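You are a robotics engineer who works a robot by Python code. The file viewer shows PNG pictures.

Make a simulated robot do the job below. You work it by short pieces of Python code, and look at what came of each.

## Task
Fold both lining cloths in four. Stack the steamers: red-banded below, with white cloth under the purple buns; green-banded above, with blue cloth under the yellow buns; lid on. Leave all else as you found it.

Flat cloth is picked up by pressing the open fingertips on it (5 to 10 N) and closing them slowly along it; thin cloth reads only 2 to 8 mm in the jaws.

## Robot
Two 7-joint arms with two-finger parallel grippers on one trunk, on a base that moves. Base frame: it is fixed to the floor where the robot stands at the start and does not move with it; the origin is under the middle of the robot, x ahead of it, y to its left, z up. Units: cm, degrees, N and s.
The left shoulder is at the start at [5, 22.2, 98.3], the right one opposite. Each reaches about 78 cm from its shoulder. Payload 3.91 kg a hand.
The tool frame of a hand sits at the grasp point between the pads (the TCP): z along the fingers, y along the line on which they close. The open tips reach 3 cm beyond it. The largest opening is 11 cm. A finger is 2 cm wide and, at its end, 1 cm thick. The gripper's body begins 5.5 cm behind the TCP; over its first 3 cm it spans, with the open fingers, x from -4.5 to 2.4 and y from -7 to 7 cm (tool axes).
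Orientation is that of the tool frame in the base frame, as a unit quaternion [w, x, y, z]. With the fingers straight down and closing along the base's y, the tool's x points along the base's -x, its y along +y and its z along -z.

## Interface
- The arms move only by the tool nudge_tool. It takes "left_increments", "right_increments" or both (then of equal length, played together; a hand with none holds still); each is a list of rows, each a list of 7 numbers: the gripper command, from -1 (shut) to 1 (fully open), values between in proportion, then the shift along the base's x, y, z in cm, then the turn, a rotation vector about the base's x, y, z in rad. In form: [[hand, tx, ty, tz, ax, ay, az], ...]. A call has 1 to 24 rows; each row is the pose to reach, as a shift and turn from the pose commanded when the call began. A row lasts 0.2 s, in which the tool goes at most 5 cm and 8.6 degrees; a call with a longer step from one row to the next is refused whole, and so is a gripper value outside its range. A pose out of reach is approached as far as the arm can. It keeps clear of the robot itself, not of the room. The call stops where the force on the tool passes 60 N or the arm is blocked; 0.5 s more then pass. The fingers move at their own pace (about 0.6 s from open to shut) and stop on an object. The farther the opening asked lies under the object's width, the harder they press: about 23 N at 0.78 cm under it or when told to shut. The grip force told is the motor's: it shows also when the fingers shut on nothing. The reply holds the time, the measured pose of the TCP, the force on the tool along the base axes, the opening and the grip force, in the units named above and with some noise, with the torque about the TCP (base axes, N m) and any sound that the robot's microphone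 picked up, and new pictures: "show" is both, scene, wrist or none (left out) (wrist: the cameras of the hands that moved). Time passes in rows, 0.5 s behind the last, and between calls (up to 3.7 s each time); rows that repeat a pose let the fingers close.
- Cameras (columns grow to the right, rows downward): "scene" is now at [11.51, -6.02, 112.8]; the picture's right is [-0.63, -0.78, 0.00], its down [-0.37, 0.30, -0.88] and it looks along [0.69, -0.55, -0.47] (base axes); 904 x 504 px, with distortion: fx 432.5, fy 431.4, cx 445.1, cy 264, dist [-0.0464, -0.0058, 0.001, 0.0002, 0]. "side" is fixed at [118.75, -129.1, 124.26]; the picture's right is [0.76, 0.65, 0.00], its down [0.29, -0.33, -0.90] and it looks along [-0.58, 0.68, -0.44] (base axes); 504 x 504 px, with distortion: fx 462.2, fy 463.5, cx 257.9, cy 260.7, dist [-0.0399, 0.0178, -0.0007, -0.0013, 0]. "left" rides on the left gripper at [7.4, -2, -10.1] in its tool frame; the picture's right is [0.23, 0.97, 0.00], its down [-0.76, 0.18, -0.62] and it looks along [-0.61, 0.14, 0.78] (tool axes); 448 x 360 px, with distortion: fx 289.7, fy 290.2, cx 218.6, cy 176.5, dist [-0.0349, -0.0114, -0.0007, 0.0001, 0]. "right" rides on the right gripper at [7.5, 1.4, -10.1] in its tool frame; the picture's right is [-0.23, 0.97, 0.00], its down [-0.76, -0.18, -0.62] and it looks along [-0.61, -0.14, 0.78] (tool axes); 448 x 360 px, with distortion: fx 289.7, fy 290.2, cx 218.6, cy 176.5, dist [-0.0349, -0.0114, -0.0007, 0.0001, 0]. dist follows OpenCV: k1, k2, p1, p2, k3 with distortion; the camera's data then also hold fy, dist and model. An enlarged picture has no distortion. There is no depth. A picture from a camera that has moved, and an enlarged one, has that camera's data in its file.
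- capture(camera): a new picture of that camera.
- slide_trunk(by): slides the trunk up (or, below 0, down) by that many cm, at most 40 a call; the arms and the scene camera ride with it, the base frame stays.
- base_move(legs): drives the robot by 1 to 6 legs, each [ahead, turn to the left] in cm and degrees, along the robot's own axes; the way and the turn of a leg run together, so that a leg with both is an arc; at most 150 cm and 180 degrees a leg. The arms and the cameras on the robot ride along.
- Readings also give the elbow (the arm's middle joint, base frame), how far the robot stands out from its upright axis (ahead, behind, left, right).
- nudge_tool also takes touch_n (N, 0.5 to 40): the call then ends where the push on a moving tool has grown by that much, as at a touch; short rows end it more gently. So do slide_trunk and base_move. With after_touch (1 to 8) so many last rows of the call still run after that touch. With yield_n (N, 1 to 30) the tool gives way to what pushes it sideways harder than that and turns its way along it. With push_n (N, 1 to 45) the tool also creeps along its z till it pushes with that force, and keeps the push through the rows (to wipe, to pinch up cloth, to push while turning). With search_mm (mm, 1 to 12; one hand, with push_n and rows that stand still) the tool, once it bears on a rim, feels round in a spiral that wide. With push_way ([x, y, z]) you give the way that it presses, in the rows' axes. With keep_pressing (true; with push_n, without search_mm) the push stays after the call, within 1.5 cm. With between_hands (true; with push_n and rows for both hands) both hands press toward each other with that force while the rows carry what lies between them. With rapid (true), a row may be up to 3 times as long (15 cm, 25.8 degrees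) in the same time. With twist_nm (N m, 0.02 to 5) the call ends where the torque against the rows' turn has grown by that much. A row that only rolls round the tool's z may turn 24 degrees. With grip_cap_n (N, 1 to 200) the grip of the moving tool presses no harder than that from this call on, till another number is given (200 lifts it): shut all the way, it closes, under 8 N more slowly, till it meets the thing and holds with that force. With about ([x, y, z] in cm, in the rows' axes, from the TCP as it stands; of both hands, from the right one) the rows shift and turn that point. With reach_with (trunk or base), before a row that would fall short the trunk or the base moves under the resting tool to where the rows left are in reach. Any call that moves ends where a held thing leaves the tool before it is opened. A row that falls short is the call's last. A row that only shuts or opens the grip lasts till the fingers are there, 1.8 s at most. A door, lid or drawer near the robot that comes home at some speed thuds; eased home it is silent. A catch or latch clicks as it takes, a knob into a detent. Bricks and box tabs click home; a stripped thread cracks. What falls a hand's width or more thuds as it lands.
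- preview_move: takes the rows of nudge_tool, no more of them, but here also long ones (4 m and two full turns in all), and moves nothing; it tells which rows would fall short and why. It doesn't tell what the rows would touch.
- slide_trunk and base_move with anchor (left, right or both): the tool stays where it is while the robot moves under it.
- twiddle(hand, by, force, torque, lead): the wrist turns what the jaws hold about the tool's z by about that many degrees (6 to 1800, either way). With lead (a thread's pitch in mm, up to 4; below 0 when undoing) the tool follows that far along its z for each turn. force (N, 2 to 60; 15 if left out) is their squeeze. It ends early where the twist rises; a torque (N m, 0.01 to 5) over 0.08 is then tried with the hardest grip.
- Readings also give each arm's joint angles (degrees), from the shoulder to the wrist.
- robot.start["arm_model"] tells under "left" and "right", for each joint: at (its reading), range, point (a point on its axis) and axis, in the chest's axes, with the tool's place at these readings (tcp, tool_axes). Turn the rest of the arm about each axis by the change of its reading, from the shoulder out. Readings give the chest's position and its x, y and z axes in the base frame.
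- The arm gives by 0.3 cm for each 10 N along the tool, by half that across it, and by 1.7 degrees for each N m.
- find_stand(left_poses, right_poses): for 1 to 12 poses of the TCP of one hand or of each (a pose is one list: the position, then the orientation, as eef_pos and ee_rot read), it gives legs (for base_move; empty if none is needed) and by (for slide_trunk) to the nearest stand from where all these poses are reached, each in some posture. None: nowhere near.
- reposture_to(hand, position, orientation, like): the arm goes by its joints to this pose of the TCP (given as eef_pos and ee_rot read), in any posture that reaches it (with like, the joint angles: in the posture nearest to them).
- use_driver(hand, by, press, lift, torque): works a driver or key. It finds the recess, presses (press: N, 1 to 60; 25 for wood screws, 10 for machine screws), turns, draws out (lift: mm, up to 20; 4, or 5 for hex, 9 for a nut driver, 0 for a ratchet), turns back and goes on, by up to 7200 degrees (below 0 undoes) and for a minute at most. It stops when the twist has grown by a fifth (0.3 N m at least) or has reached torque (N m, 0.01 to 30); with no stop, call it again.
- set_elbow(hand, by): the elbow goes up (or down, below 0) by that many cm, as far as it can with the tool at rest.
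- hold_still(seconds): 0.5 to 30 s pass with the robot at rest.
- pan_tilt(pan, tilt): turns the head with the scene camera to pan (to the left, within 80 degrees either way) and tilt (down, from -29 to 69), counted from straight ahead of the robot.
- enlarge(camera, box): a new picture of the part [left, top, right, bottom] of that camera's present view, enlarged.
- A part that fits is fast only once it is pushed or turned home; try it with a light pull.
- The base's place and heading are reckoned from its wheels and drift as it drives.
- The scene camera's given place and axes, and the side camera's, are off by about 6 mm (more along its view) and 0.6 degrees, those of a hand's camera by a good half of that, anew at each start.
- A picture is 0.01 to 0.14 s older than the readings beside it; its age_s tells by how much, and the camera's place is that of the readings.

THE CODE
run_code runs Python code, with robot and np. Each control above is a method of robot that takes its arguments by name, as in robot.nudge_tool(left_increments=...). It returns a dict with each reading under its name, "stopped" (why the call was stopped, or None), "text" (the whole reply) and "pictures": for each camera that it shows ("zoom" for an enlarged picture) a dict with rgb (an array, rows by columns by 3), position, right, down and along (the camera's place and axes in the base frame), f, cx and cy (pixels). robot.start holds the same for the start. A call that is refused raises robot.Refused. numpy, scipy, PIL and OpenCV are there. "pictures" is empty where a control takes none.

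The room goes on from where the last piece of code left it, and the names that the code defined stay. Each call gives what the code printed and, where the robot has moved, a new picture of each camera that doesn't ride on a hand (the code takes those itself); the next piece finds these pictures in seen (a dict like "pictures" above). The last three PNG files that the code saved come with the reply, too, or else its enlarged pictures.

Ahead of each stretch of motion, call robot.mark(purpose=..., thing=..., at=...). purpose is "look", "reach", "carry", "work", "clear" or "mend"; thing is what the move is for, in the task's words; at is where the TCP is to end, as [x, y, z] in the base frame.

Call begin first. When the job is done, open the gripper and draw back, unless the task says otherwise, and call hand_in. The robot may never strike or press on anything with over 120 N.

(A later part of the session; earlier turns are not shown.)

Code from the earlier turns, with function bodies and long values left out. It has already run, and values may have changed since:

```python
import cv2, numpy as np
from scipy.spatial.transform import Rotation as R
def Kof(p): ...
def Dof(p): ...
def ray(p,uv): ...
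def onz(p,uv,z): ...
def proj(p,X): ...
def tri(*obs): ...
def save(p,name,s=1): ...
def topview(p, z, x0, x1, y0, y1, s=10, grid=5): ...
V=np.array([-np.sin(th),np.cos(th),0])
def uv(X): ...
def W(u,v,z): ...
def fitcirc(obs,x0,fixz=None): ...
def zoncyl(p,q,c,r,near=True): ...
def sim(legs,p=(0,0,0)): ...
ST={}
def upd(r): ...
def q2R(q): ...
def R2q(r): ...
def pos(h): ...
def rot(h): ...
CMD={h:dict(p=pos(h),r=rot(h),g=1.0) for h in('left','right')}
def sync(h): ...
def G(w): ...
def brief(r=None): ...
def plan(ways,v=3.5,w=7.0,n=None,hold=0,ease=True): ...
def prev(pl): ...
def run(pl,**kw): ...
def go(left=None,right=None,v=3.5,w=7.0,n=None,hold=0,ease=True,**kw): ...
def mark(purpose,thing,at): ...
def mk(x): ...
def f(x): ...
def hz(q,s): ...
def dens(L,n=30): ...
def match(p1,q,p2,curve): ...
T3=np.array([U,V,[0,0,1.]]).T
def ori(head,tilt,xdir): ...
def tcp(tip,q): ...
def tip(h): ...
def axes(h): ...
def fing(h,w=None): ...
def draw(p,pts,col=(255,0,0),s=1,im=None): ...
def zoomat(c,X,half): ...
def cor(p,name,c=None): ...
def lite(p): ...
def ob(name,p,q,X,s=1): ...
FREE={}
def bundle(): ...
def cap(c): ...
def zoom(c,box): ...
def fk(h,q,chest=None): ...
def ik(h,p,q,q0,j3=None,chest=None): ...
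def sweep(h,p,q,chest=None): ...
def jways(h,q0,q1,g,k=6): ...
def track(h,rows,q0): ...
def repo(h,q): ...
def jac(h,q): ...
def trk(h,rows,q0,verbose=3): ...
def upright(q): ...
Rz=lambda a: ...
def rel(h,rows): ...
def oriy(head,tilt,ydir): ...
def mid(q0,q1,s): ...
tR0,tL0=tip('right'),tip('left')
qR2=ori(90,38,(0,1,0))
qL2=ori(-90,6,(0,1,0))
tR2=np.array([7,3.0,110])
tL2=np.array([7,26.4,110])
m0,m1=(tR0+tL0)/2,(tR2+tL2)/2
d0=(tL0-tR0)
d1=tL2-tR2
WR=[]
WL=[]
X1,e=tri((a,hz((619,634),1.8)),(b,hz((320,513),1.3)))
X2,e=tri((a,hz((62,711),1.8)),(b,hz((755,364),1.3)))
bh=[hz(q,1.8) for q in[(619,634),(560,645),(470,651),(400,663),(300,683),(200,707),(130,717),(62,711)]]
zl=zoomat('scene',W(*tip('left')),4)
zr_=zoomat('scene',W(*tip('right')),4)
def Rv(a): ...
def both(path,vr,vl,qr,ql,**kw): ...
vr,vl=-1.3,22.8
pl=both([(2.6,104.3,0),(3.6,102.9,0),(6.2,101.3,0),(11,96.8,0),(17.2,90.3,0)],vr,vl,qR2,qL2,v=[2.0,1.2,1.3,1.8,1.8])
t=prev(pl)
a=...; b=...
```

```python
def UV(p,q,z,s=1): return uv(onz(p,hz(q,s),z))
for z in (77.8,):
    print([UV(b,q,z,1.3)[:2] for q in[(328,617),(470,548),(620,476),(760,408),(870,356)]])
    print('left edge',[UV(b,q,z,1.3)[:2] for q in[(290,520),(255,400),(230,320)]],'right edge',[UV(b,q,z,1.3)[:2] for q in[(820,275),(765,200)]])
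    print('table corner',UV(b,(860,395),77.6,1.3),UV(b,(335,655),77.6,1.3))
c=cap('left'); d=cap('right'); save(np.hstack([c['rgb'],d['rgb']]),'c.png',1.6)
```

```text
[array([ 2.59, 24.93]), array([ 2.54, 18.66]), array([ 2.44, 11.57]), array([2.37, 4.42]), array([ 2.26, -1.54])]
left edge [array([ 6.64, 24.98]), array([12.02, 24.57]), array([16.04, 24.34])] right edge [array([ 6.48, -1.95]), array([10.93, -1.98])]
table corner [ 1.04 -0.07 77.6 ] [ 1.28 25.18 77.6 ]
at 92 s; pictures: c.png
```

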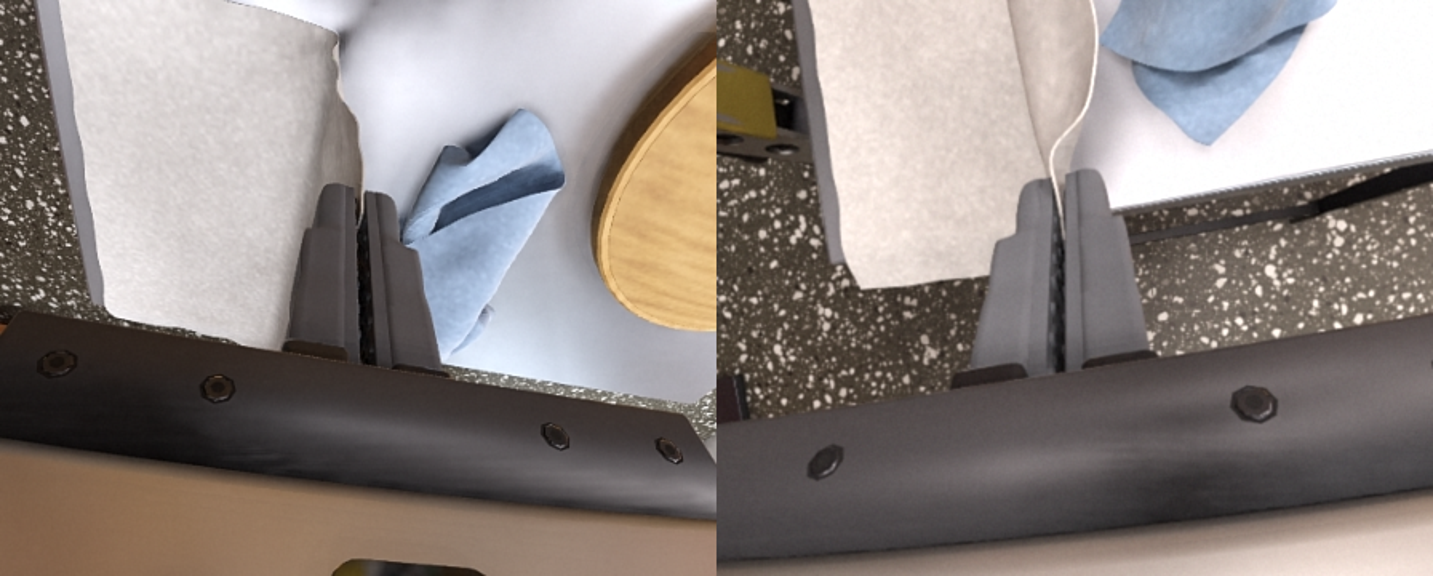

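```python
X,e=tri((b,hz((870,356),1.3)),(d,hz((862-716.8,288),1.6)),(c,hz((107,315),1.6))); print(uv(X),e)
vr,vl=-0.45,23.75
pl=both([(14.5,88.8,4),(10,86.2,12),(6.6,82.7,20),(5.0,80.3,25)],vr,vl,qR2,qL2,v=1.6)
t=prev(pl); print(len(pl['right']),t); trk('right',pl['right'],ST['right_joint angles'],3); trk('left',pl['left'],ST['left_joint angles'],3)
if 'every row' in t:
    mark('work','white cloth: first fold',pl['right'][-1][0])
    r=run(pl); brief(r)
    a=zoomat('side',W(9,11,80),16); b=zoomat('scene',W(8,11,79),12); c=cap('left'); d=cap('right')
    save(a,'a.png',1.8); save(b,'b.png',1.3); save(np.hstack([c['rgb'],d['rgb']]),'c.png',1.6)
```

```text
[ 1.83 -1.55 77.51] [0.49, 0.24, 0.54]
13 every row is in reach
2 [ -58.  110.   19.   98.  -31.   46. -111.] [ -8. -19. 125.]
5 [ -48.   98.    9.  106.  -43.   40. -112.] [-14. -20. 122.]
8 [ -47.   75.   14.  110.  -66.   46. -108.] [-22. -19. 114.]
11 [ -50.   66.   14.  109.  -69.   42. -120.] [-26. -18. 111.]
12 [ -50.   64.   13.  109.  -69.   42. -122.] [-27. -17. 111.]
2 [ 78.   7. -96.  97.  73. -78.   3.] [ 12.  55. 114.]
5 [  77.    5. -102.  106.   62.  -78.   16.] [ 12.  54. 113.]
8 [  73.    2. -109.  111.   49.  -81.   28.] [ 12.  52. 111.]
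11 [  69.   -3. -117.  111.   37.  -85.   37.] [ 11.  50. 109.]
12 [  68.   -4. -118.  111.   35.  -86.   38.] [ 10.  50. 108.]
left uvz [ 3.7  24.08 83.04] F [-0.3, 0.9, -3.4] w 0.18 gf 22.6 J [68.4, -3.6, -118.0, 111.4, 35.3, -85.7, 38.4] elb [ 10.  50. 108.]
right uvz [ 3.95 -2.3  82.25] F [1.0, 0.2, -1.5] w 0.18 gf 23.0 J [-15.7, 93.1, -43.1, 109.8, -11.9, 21.3, -164.2] elb [-17. -20. 120.]
stopped None clock 95.2
  > left joints allow a turn about the tool's z of: [230.0, -180.0]
  > right joints allow a turn about the tool's z of: [360.0, -10.0]
at 95 s; pictures: scene, side, a.png, b.png, c.png
```

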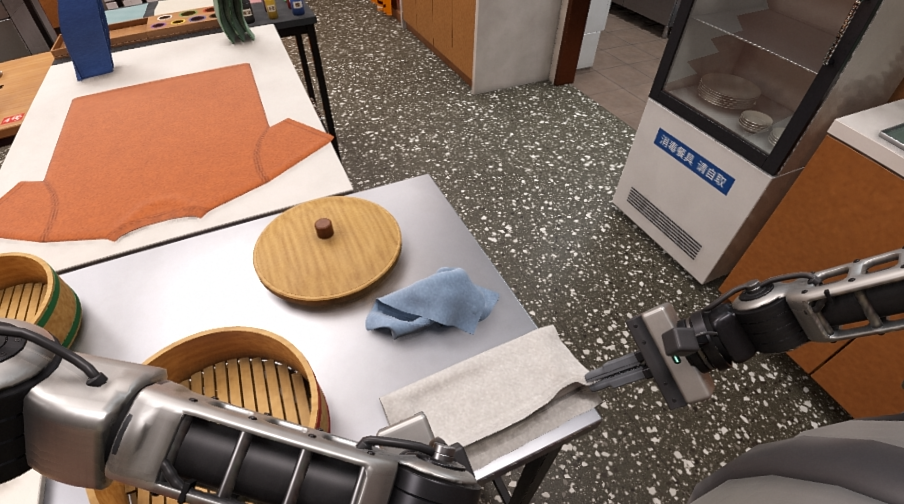

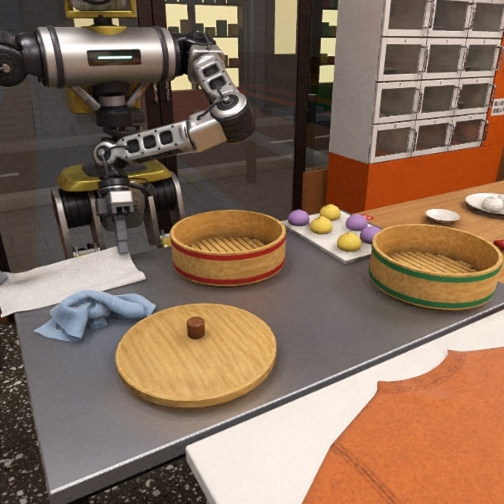

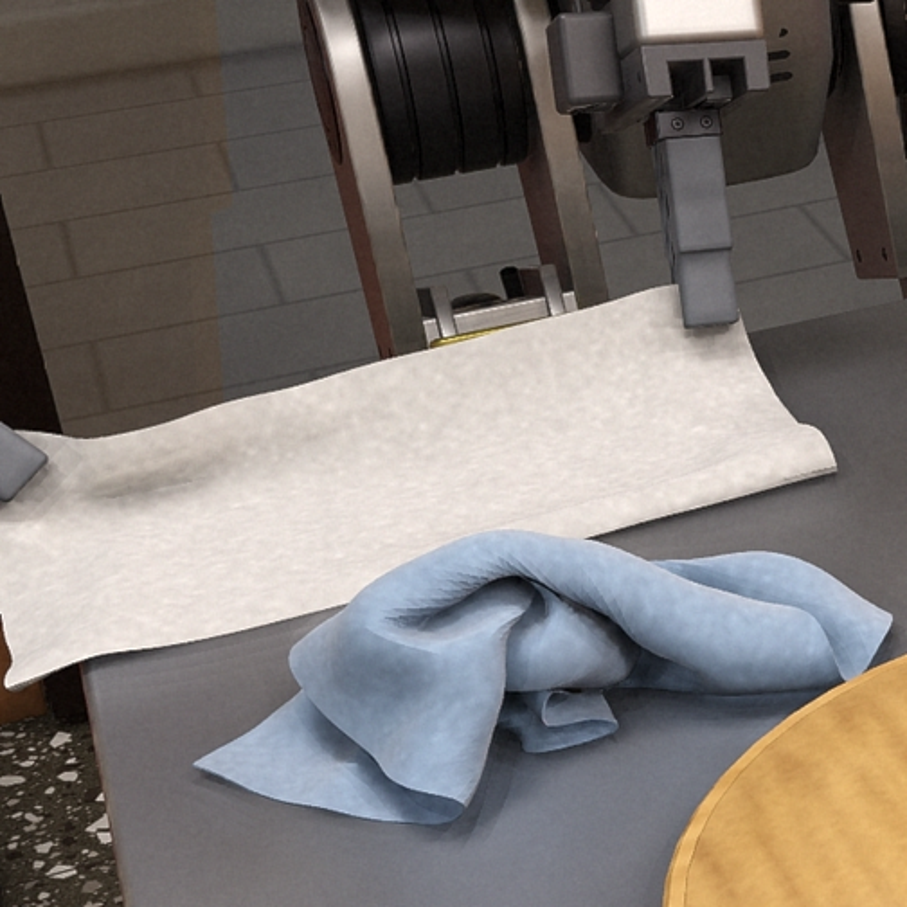

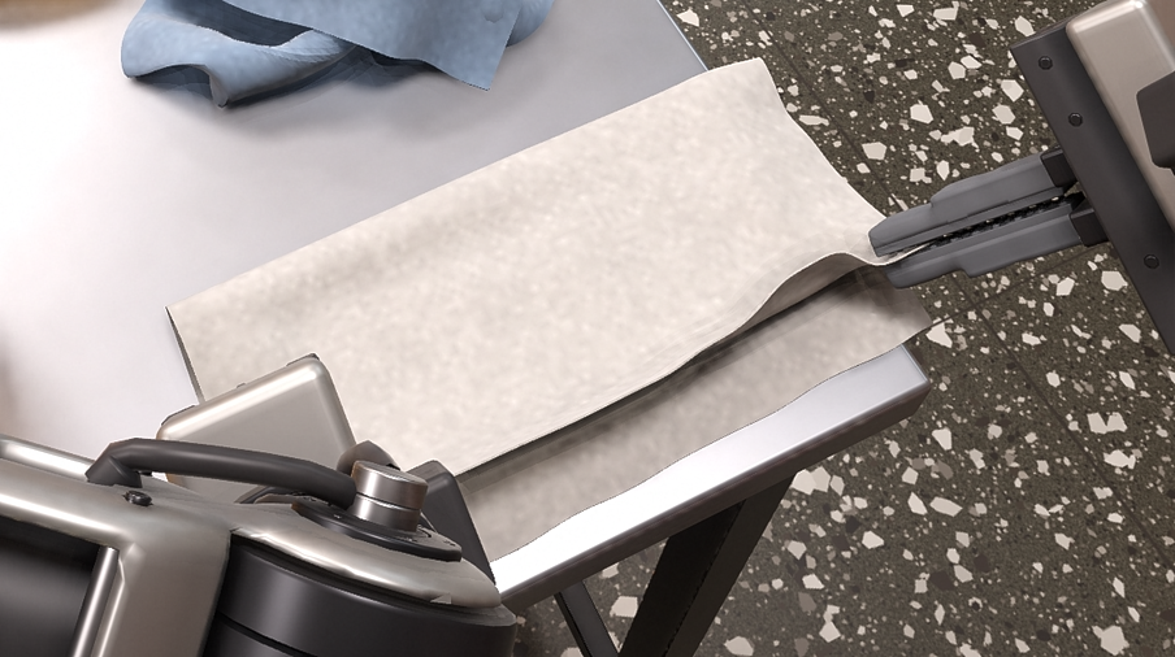

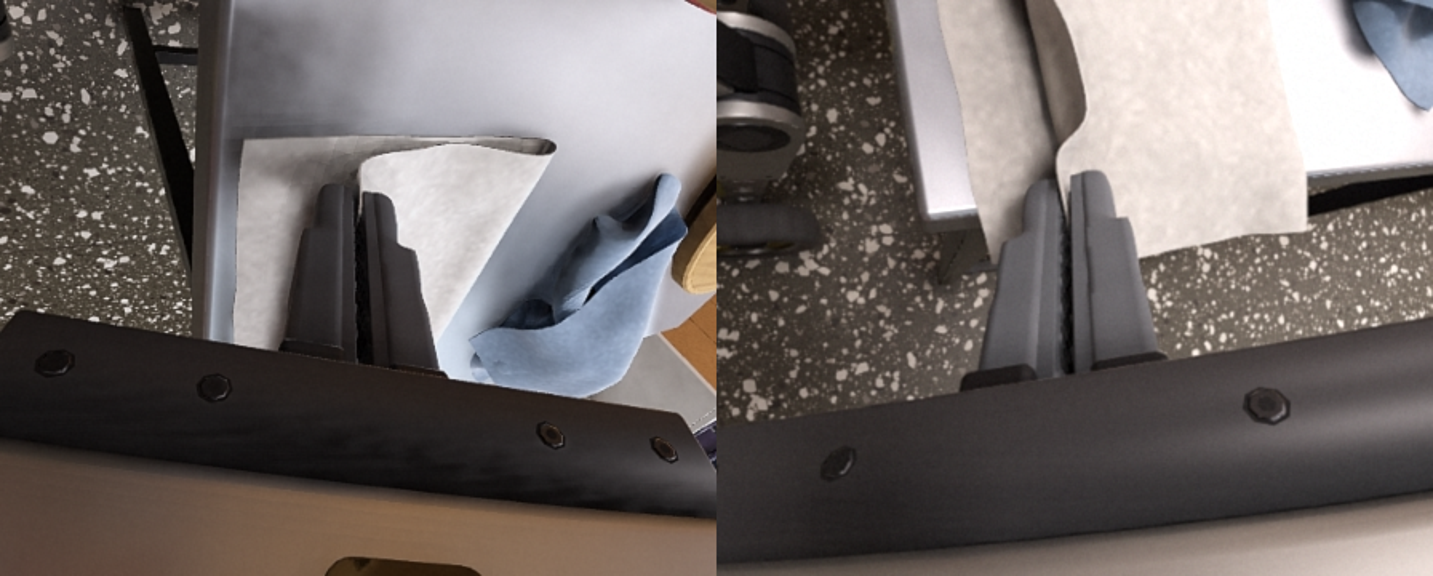

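```python
X,e=tri((b,hz((166,307),1.3)),(c,hz((556,148),1.6)),(a,hz((836,467),1.8))); print('fold left',uv(X),e)
X,e=tri((b,hz((760,58),1.3)),(d,hz((1308-716.8,230),1.6)),(a,hz((5,685),1.8))); print('fold right',uv(X),e)
print('bottom left corner',UV(c,(243,140),77.8,1.6),UV(c,(243,140),77.4,1.6), 'table edge',UV(c,(228,140),77.6,1.6))
print('bottom hem',[UV(b,q,77.8,1.3)[:2] for q in[(500,560),(660,472),(800,395),(932,325)]])
S3=cap('scene')
ob('scene',b,(166,307),'f1',1.3); ob('left',c,(556,148),'f1',1.6); ob('side',a,(836,467),'f1',1.8)
ob('scene',b,(489,88),'bl2',1.3); ob('left',c,(472,334),'bl2',1.6)
print(tri((b,hz((489,88),1.3)),(c,hz((472,334),1.6)))[0],FREE['bl1'])
X,e=tri((a,hz((194,765),1.8)),(cap('scene'),(500,296))); print('blue right corner',uv(X),e)
```

```text
fold left [15.33 25.1  78.49] [0.07, 0.08, 0.04]
fold right [15.64 -2.3  78.39] [0.09, 0.19, 0.13]
bottom left corner [ 1.89 25.1  77.8 ] [ 2.01 24.86 77.4 ] table edge [ 1.48 24.98 77.6 ]
bottom hem [array([ 2.13, 17.54]), array([ 2.36, 10.92]), array([2.59, 4.68]), array([ 2.73, -1.55])]
[ 43.99 -96.6   77.02] [ 43.35 -95.85  78.02]
blue right corner [23.59  2.38 78.43] [0.08, 0.08]
at 95 s; pictures: none, as the robot has not moved
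```

```python
qa,qb=CMD['right']['r'],CMD['left']['r']
mark('work','white cloth: first fold',tcp((4.8,vr,78.9),qa))
r=go(right=[(tcp((4.8,vr,78.9),qa),None,-1)],left=[(tcp((4.3,vl,79.0),qb),None,-1)],v=0.8,n=3)
mark('clear','white cloth',tcp((2,vl,86),qb))
r=go(right=[(None,None,G(2.4))],left=[(None,None,G(2.4))],n=1,hold=1,ease=False)
za_,zb2=qa.apply([0,0,1]),qb.apply([0,0,1])
qE=ori(90,55,(1,0,0)); qLp=ori(0,0,(0,1,0))
pl=plan({'right':[(CMD['right']['p']-3.5*za_,None,G(3)),(tcp((5,-7,84),mid(qa,qE,.5)),mid(qa,qE,.5),G(4)),(tcp((8.3,-6.5,81.5),qE),qE,G(4))],
         'left':[(CMD['left']['p']-3.5*zb2,None,G(3)),(W(6,32,98),mid(qb,qLp,.6),G(5)),(W(14,52,102),qLp,G(8))]},v=[1.6,4,4],w=8)
t=prev(pl); print(len(pl['right']),t); trk('right',pl['right'],ST['right_joint angles'],3); trk('left',pl['left'],ST['left_joint angles'],3)
if 'every row' in t:
    r=run(pl); brief(r)
    a=zoomat('side',W(9,6,79),12); b=zoomat('scene',W(8,10,79),12); d=cap('right')
    save(a,'a.png',1.8); save(b,'b.png',1.3); save(d,'c.png',2)
```

```text
18 every row is in reach
2 [ -15.   99.  -48.  109.    3.   26. -178.] [-16. -20. 123.]
5 [ -26.  104.  -35.  105.   -3.   33. -146.] [-14. -20. 125.]
8 [ -39.  108.  -24.   98.   -2.   44. -121.] [-12. -19. 126.]
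11 [ -54.  112.  -12.   90.    3.   53. -101.] [ -9. -19. 125.]
14 [-72. 117.  -1.  80.  12.  63. -83.] [ -5. -17. 123.]
17 [-85. 123.   5.  71.  21.  71. -70.] [ -2. -16. 120.]
2 [  69.   -5. -117.  116.   37.  -91.   41.] [ 10.  49. 109.]
5 [  75.    2. -106.  124.   51.  -93.   36.] [ 12.  52. 112.]
8 [ 81.  13. -95. 129.  67. -93.  26.] [ 13.  58. 116.]
11 [ 84.  26. -89. 130.  78. -92.  15.] [ 11.  64. 118.]
14 [ 86.  45. -86. 130.  86. -92.  -4.] [  6.  73. 119.]
17 [ 87.  58. -84. 125.  90. -93. -23.] [  1.  78. 119.]
left uvz [ 14.02  52.05 102.05] F [0.9, 0.1, -5.1] w 7.95 gf 0.0 J [85.8, 58.6, -83.6, 124.5, 89.9, -93.4, -23.0] elb [  1.  78. 119.]
right uvz [ 8.34 -8.88 83.28] F [-0.8, 1.4, -0.2] w 3.98 gf 0.0 J [4.6, 69.3, -30.8, 70.9, -48.6, 80.6, -30.4] elb [-16. -18. 109.]
stopped None clock 101.3
  > left joints allow a turn about the tool's z of: [150.0, -190.0]
  > right joints allow a turn about the tool's z of: [210.0, -150.0]
at 101 s; pictures: scene, side, a.png, b.png, c.png
```

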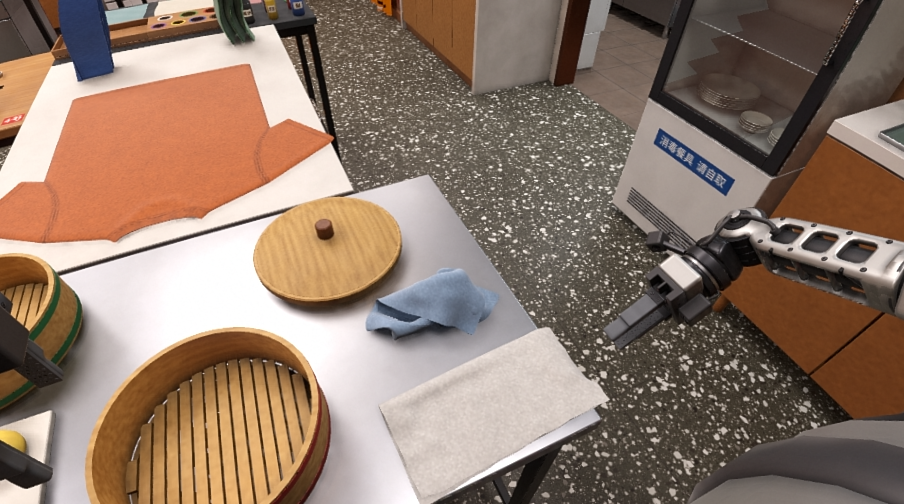

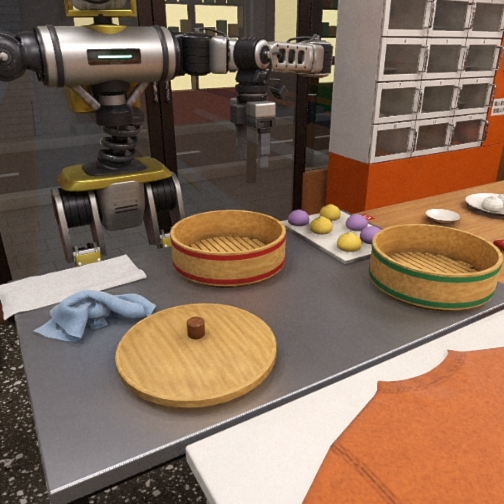

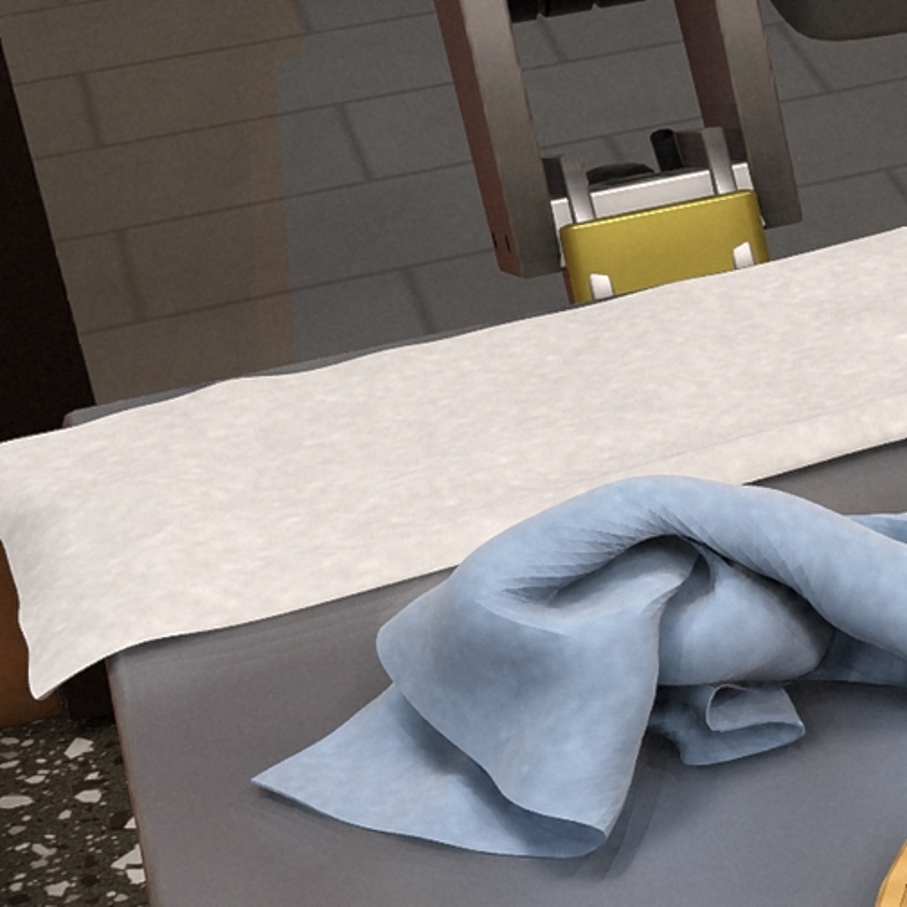

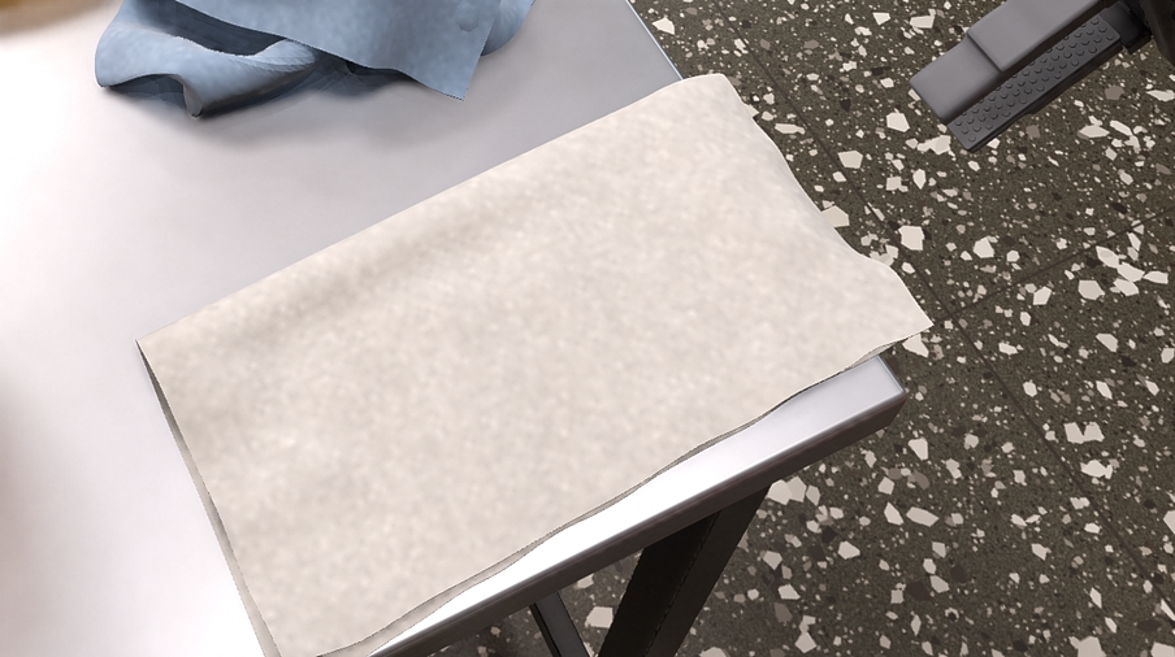

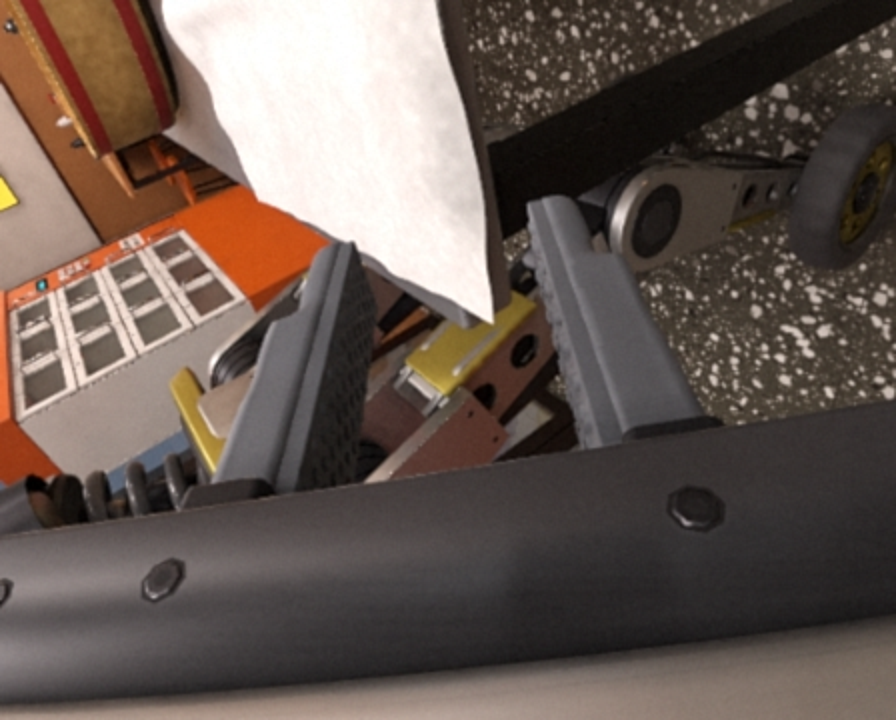

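```python
es=[hz(q,1.3) for q in[(725,75),(755,120),(800,185),(830,225),(865,258),(890,268),(932,325)]]
for q in[(439,30),(455,85),(478,180),(492,320)]: print(match(d,hz(q,2),b,es))
print('lower layer',[uv(ray(d,hz((471,80),2))[0]+ray(d,hz((471,80),2))[1]*t) for t in(14,16,18)])
print('left end',[UV(b,q,77.9,1.3)[:2] for q in[(137,341),(200,490),(265,650)]])
print('table right edge',UV(b,(680,78),77.6,1.3),UV(b,(903,392),77.6,1.3))
```

```text
(array([12.43, -1.85, 77.63]), 0.03)
(array([10.77, -1.87, 77.47]), 0.01)
(array([ 7.63, -1.97, 77.39]), 0.01)
(array([ 2.49, -2.43, 78.32]), 0.07)
lower layer [array([12.14, -6.67, 80.2 ]), array([11.67, -5.07, 79.08]), array([11.2 , -3.48, 77.97])]
left end [array([14.84, 25.49]), array([ 8.62, 25.23]), array([ 2.83, 25.07])]
table right edge [16.48 -0.13 77.6 ] [ 1.06 -0.07 77.6 ]
at 101 s; pictures: none, as the robot has not moved
```

```python
qE=ori(90,68,(1,0,0)); tE=np.array([8.3,-0.35,77.95]); zt=T3.T@qE.apply([0,0,1])
pl=plan({'right':[(tcp(tE-3*zt+[0,0,-0.3],qE),qE,G(5.6)),(tcp(tE,qE),qE,G(5.6))]},v=1.6); t=prev(pl); print(t)
mark('reach','white cloth: end of the strip',tcp(tE,qE))
r=run(pl); brief(r); d=cap('right'); save(d,'a.png',1.6)
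r=go(right=[(None,None,-1)],n=1,hold=1,ease=False); print(ST['right_gripper_width'],ST['right_gripper_force'],ST['right_contact_force'])
d=cap('right'); save(d,'b.png',1.6)
def rpath(L,u,xd=(1,0,0),g=-1): return [(tcp((u,v_,z),ori(90,tl,xd)),ori(90,tl,xd),g) for v_,z,tl in L]
pl=plan({'right':rpath([(-3,80.2,58),(-9.2,87.3,28)],8.3)},v=1.8,w=6); t=prev(pl); print(t)
pl2=plan({'right':rpath([(-3,80.2,58),(-9.2,87.3,28),(-3,89,12),(2,88.5,0),(6,85.5,-12),(8.3,82,-20),(9.1,80,-24)],8.3)},v=1.8,w=6); print(prev(pl2)); trk('right',pl2['right'],ST['right_joint angles'],4)
```

```text
every row is in reach
left uvz [ 14.03  52.01 102.05] F [1.9, -0.2, -3.5] w 7.95 gf 0.2 J [85.8, 58.5, -83.6, 124.5, 89.9, -93.5, -22.9] elb [  1.  78. 119.]
right uvz [ 8.32 -3.14 79.1 ] F [-1.4, 3.6, 0.0] w 5.58 gf 0.0 J [7.2, 56.1, -32.9, 61.6, -47.1, 85.5, -35.5] elb [-14. -15. 103.]
stopped None clock 103.2
  > right joints allow a turn about the tool's z of: [220.0, -140.0]
0.26 22.6 [-1.2, 5.0, 6.4]
every row is in reach
every row is in reach
3 [  2.  73. -31.  80. -50.  73. -26.] [-16. -19. 111.]
7 [ -1.  93. -29.  98. -58.  61. -11.] [-17. -20. 121.]
11 [ -3.  88. -17. 120. -90.  68.  26.] [-16. -20. 119.]
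15 [  17.   61.  -30.  130. -120.  102.   48.] [-12. -16. 106.]
19 [  25.   43.  -51.  125. -143.  116.   57.] [ -7. -10. 100.]
22 [  26.   36.  -60.  117. -152.  118.   59.] [-6. -7. 98.]
at 104 s; pictures: scene, side, a.png, b.png
```

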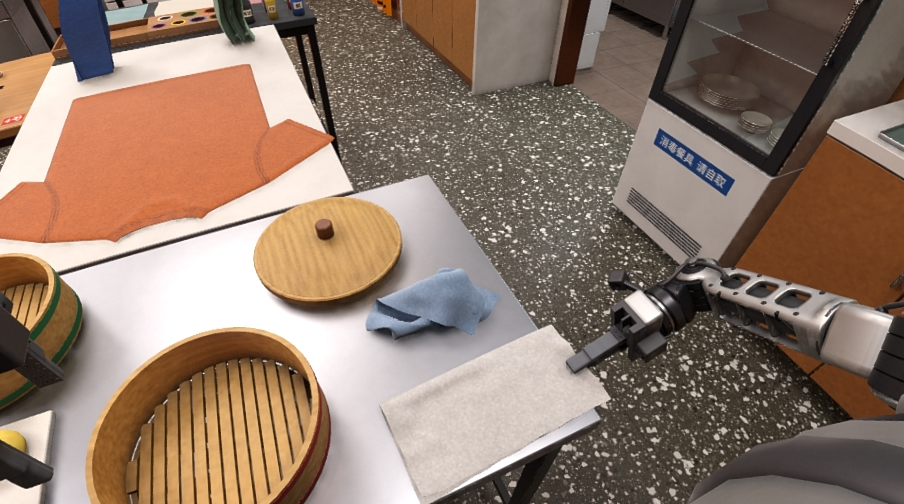

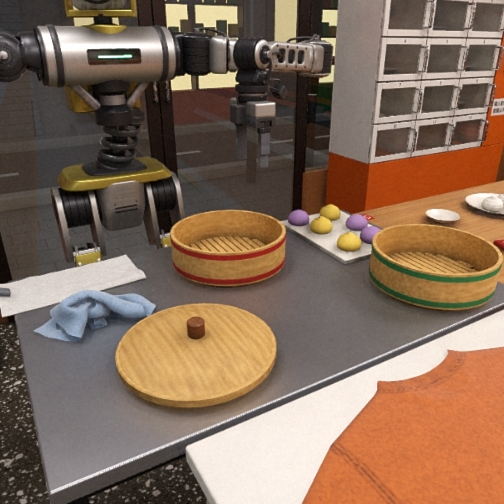

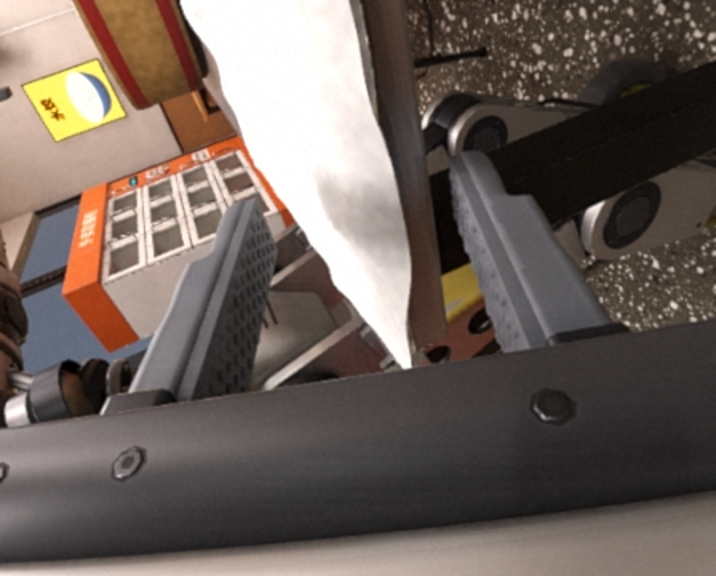

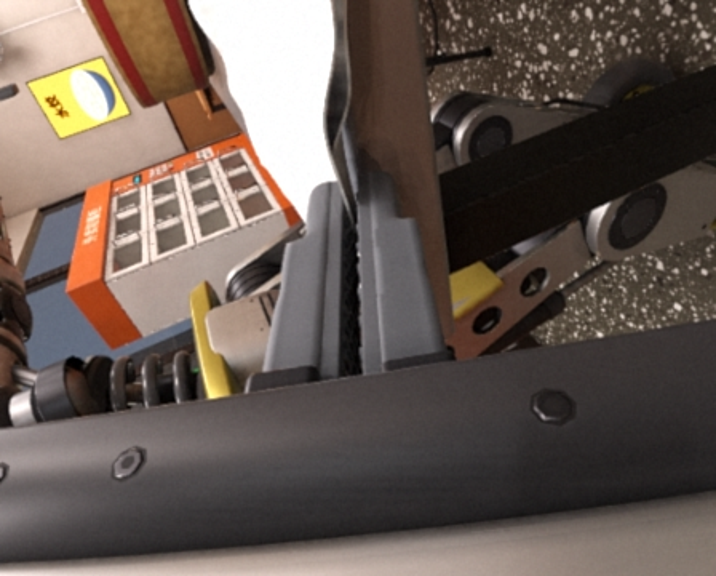

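```python
mark('work','white cloth: second fold',pl['right'][-1][0])
r=run(pl); brief(r)
a=zoomat('side',W(9,3,81),12); b=zoomat('scene',W(8,2,81),12); d=cap('right')
save(a,'a.png',1.6); save(b,'b.png',1.3); save(d,'c.png',2)
```

```text
left uvz [ 14.02  52.01 102.05] F [-1.3, -1.4, -2.5] w 7.95 gf 0.1 J [85.8, 58.5, -83.6, 124.5, 89.9, -93.5, -22.9] elb [  1.  78. 119.]
right uvz [  8.27 -10.6   89.99] F [-1.1, 3.1, -0.7] w 0.22 gf 22.9 J [-0.2, 94.0, -30.2, 98.8, -57.9, 60.3, -10.1] elb [-17. -20. 121.]
stopped None clock 106.2
  > right joints allow a turn about the tool's z of: [250.0, -160.0]
at 106 s; pictures: scene, side, a.png, b.png, c.png
```

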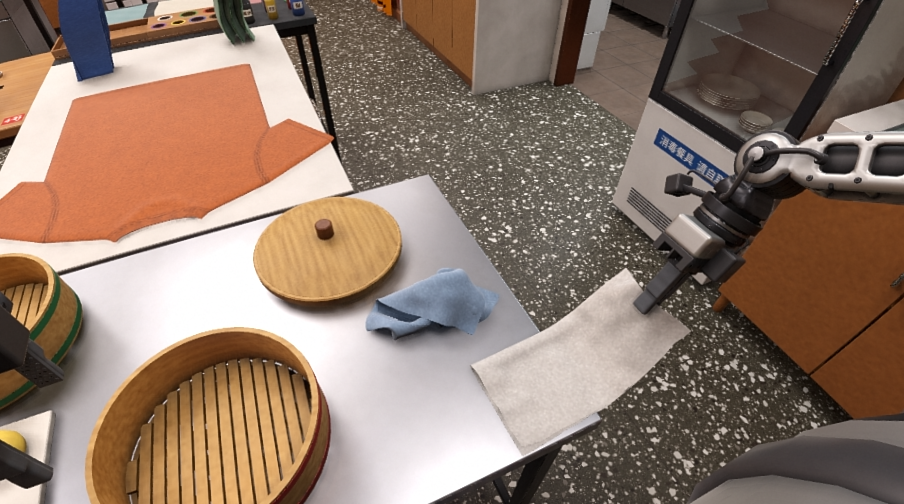

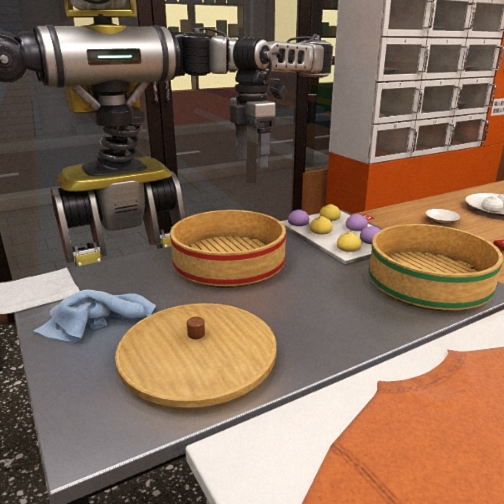

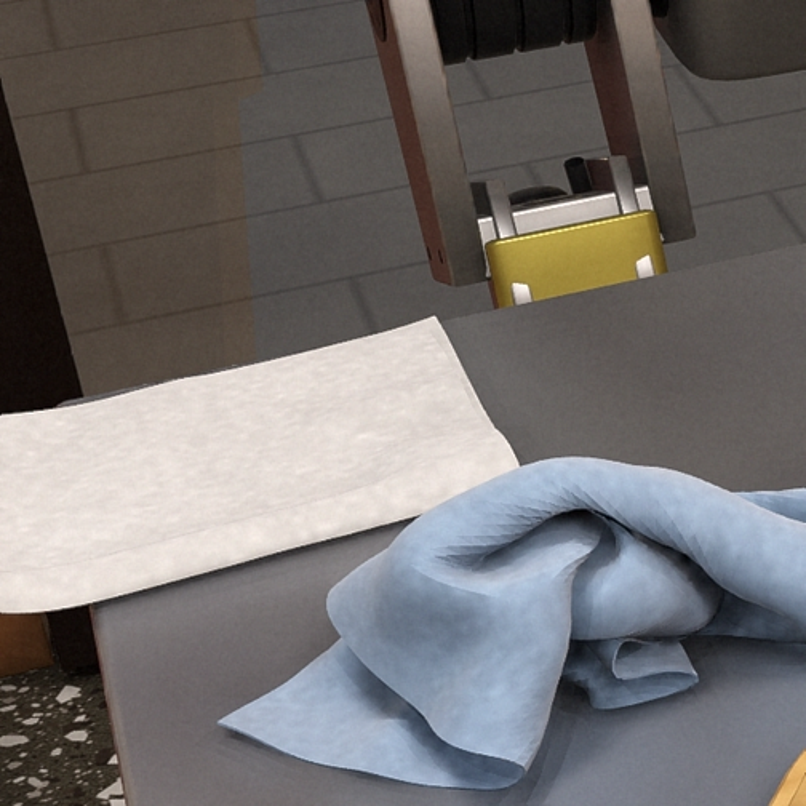

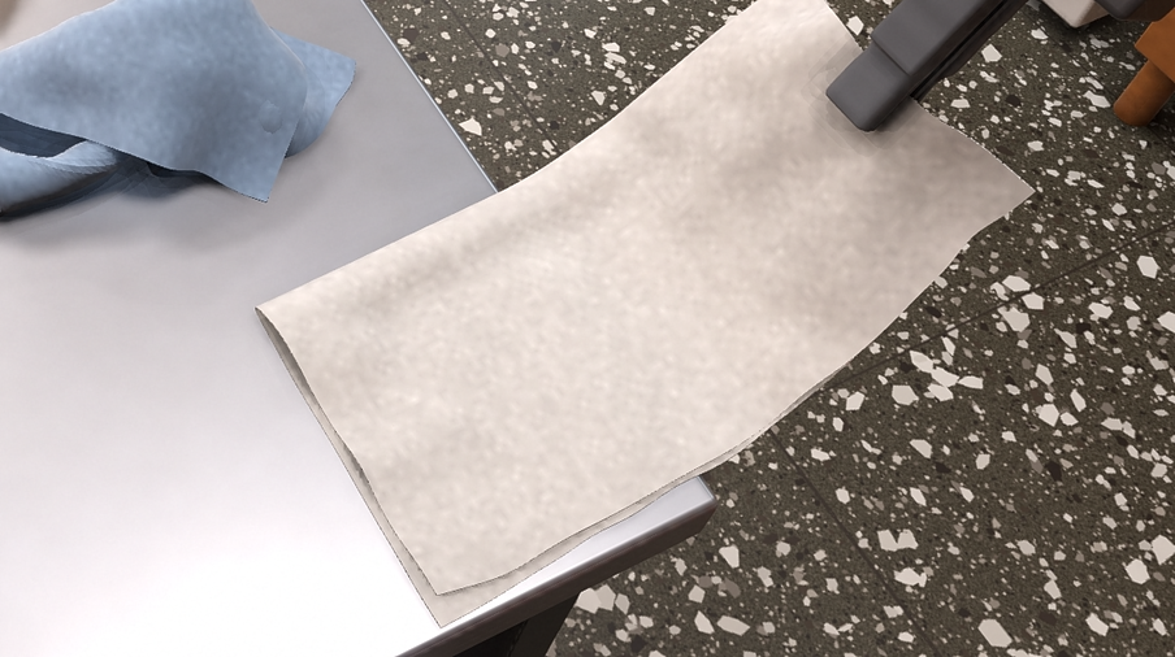

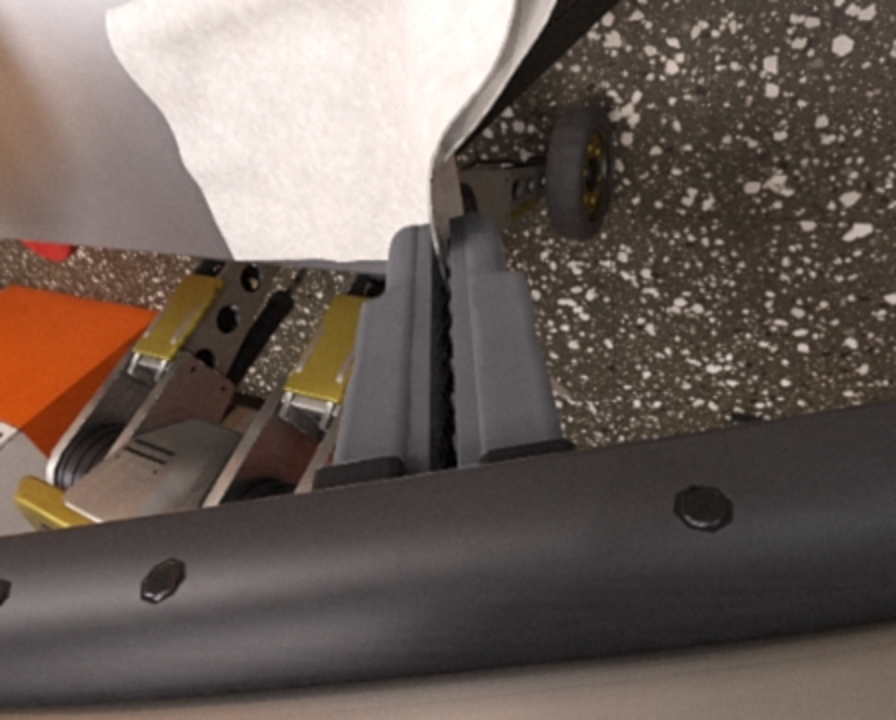

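```python
E=[UV(b,q,77.9,1.3) for q in[(256,309),(345,465),(441,627)]]; print(E, UV(b,(437,595),78,1.3))
ve=np.mean([e[1] for e in E]); uc=(E[0][0]+E[2][0])/2; print(ve,uc)
```

```text
[array([14.97, 11.87, 77.9 ]), array([ 7.79, 11.79, 77.9 ]), array([ 1.31, 11.6 , 77.9 ])] [ 2.27 11.19 78.  ]
11.75561563198484 8.138653597101897
at 106 s; pictures: none, as the robot has not moved
```

```python
ways=rpath([(-9.5,88.3,26)],8.3)+rpath([(-3,89.2,14),(2,88.3,4)],8.0)+rpath([(6,85.3,-5),(8.1,82.3,-11),(8.9,80.4,-14)],7.75)
pl=plan({'right':ways},v=1.7,w=6); t=prev(pl); print(t); trk('right',pl['right'],ST['right_joint angles'],4)
if 'every row' in t:
    mark('work','white cloth: second fold',ways[-1][0])
    r=run(pl); brief(r)
    a=zoomat('side',W(9,5,80),10); b=zoomat('scene',W(8,5,79),10); d=cap('right')
    save(a,'a.png',1.6); save(b,'b.png',1.3); save(d,'c.png',2)
```

```text
every row is in reach
3 [ -2.  98. -25. 112. -72.  57.   9.] [-16. -20. 124.]
7 [   5.   74.  -18.  126. -105.   84.   38.] [-16. -19. 112.]
11 [  18.   55.  -36.  130. -127.  103.   51.] [-11. -15. 104.]
15 [  21.   43.  -51.  123. -144.  110.   56.] [ -9. -10.  99.]
16 [  21.   42.  -52.  122. -146.  110.   56.] [-9. -9. 99.]
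left uvz [ 14.01  52.02 102.02] F [0.7, -0.7, -3.8] w 7.95 gf 0.0 J [87.5, 58.6, -85.5, 124.5, 90.4, -92.6, -22.9] elb [  1.  78. 120.]
right uvz [ 7.69  9.61 83.38] F [1.0, 0.1, -2.7] w 0.22 gf 22.6 J [33.0, 47.0, -66.0, 122.4, -137.4, 103.7, 64.7] elb [ -6. -11. 103.]
stopped None clock 109.9
  > right joints allow a turn about the tool's z of: [120.0, -260.0]
at 110 s; pictures: scene, side, a.png, b.png, c.png
```

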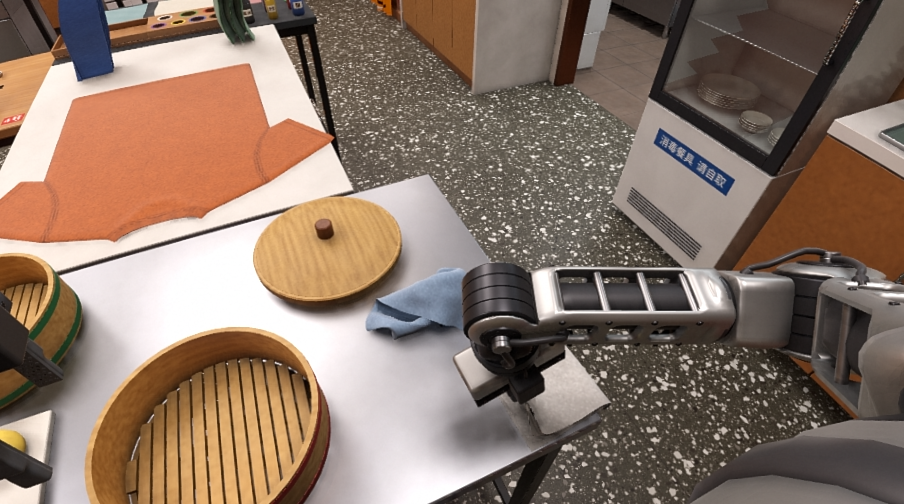

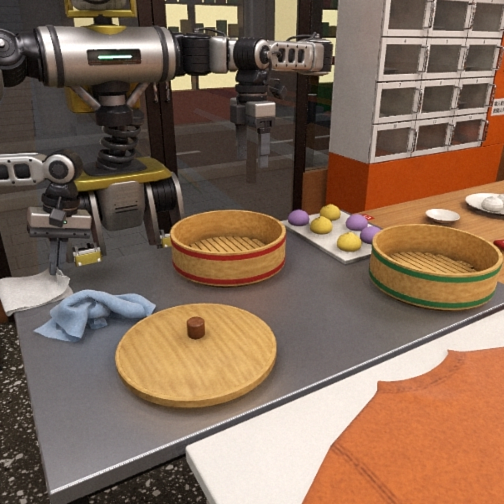

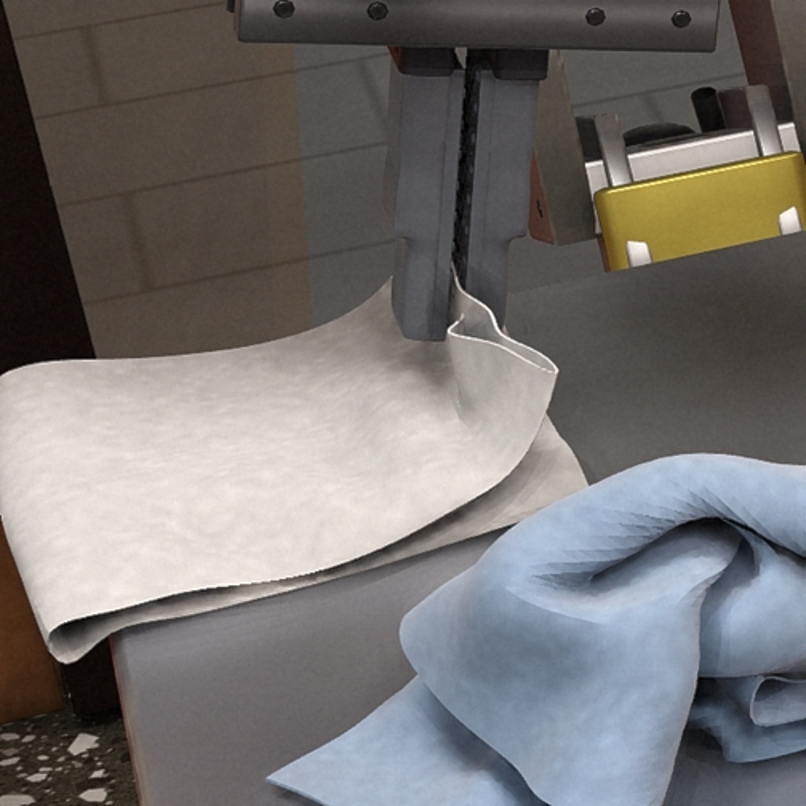

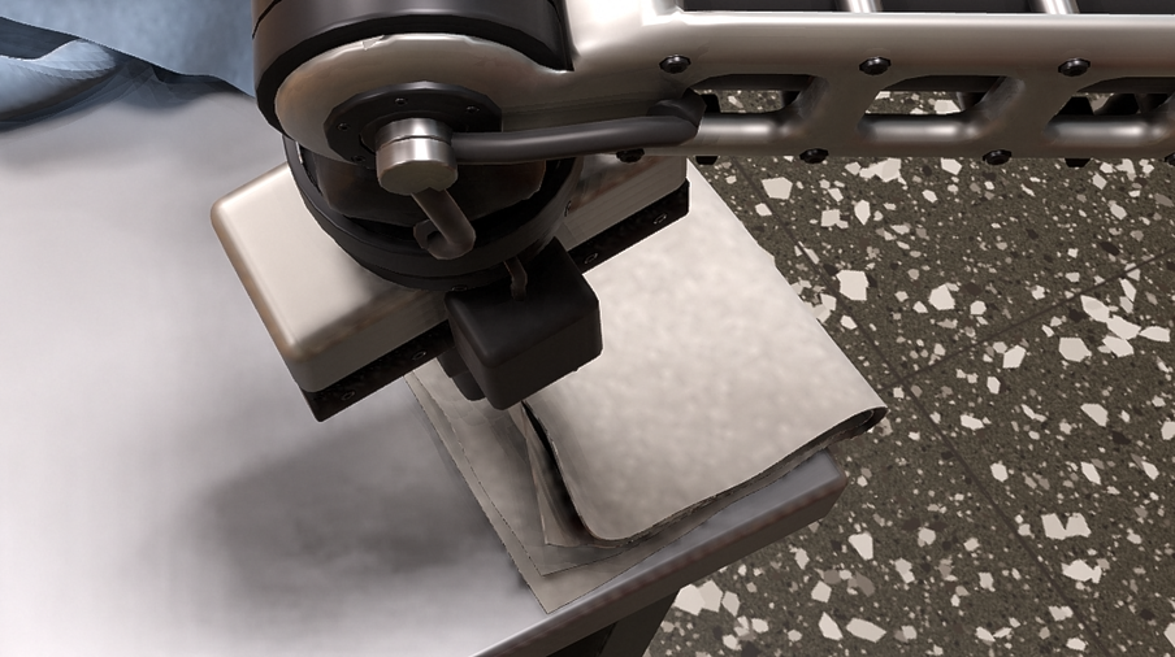

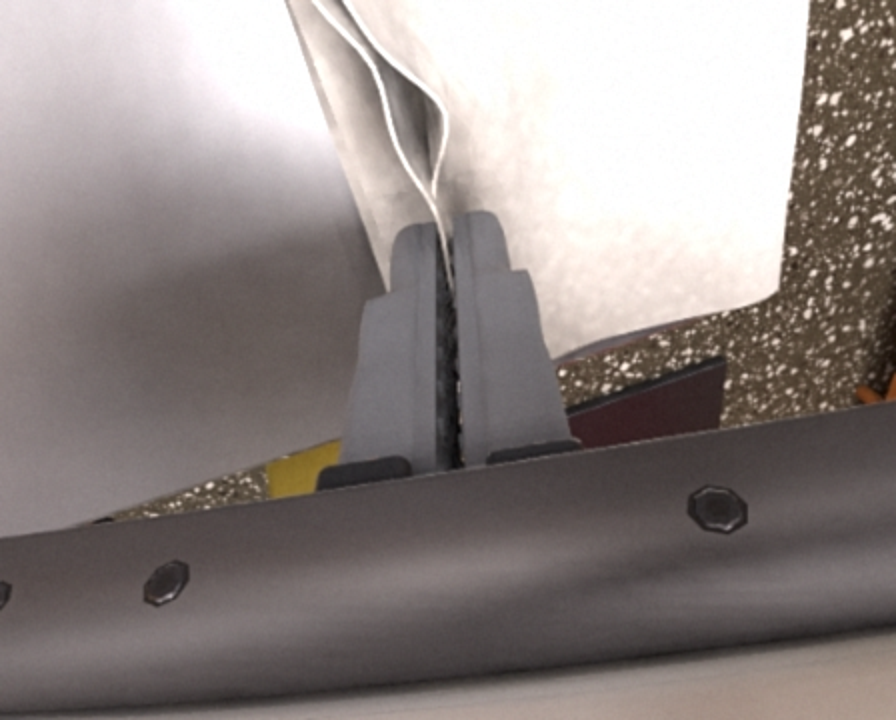

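```python
print('bottom end',UV(b,(547,612),77.8,1.3),UV(b,(405,378),77.8,1.3),UV(d,(290,10),77.9,2))
X,e=tri((b,hz((886,409),1.3)),(d,hz((779,292),2))); print('fold near',uv(X),e)
X,e=tri((b,hz((688,162),1.3)),(a,hz((49,637),1.6))); print('fold far',uv(X),e)
print(tip('right'))
```

```text
bottom end [ 1.34 10.33 77.8 ] [ 9.26 10.54 77.8 ] [13.51 10.96 77.9 ]
fold near [ 1.76 -1.68 79.45] [0.05, 0.05]
fold far [12.22 -1.79 77.37] [0.53, 0.53]
[ 7.68  8.88 80.47]
at 110 s; pictures: none, as the robot has not moved
```

```python
qF=ori(90,-16,(1,0,0))
r=go(right=[(tcp((7.75,9.0,79.15),qF),qF,-1)],v=0.8,n=3)
mark('clear','white cloth',tcp((7.75,10.5,85),qF))
r=go(right=[(None,None,G(2.2))],n=1,hold=1,ease=False)
ways=rpath([(10.3,82.5,-15)],7.75,g=G(2.6))+rpath([(4,86.5,15)],7.9,g=G(4))+rpath([(-7,81,62)],8.1,g=G(6.5))
pl=plan({'right':ways},v=[1.6,3.5,3.5],w=8); t=prev(pl); print(t)
if 'every row' in t:
    r=run(pl); brief(r)
    a=zoomat('side',W(9,5,80),9); b=zoomat('scene',W(8,4,79),10); d=cap('right')
    save(a,'a.png',1.6); save(b,'b.png',1.3); save(d,'c.png',2)
```

```text
every row is in reach
left uvz [ 14.02  52.02 102.05] F [-1.2, -1.2, -4.4] w 7.95 gf 0.1 J [87.5, 58.6, -85.6, 124.5, 90.4, -92.6, -22.9] elb [  1.  78. 120.]
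right uvz [ 8.1  -9.64 82.45] F [-0.9, 3.6, 0.1] w 6.54 gf 0.1 J [23.6, 69.5, -60.4, 59.8, -32.2, 84.4, -41.9] elb [-13. -18. 110.]
stopped None clock 115.6
  > right joints allow a turn about the tool's z of: [220.0, -130.0]
at 116 s; pictures: scene, side, a.png, b.png, c.png
```

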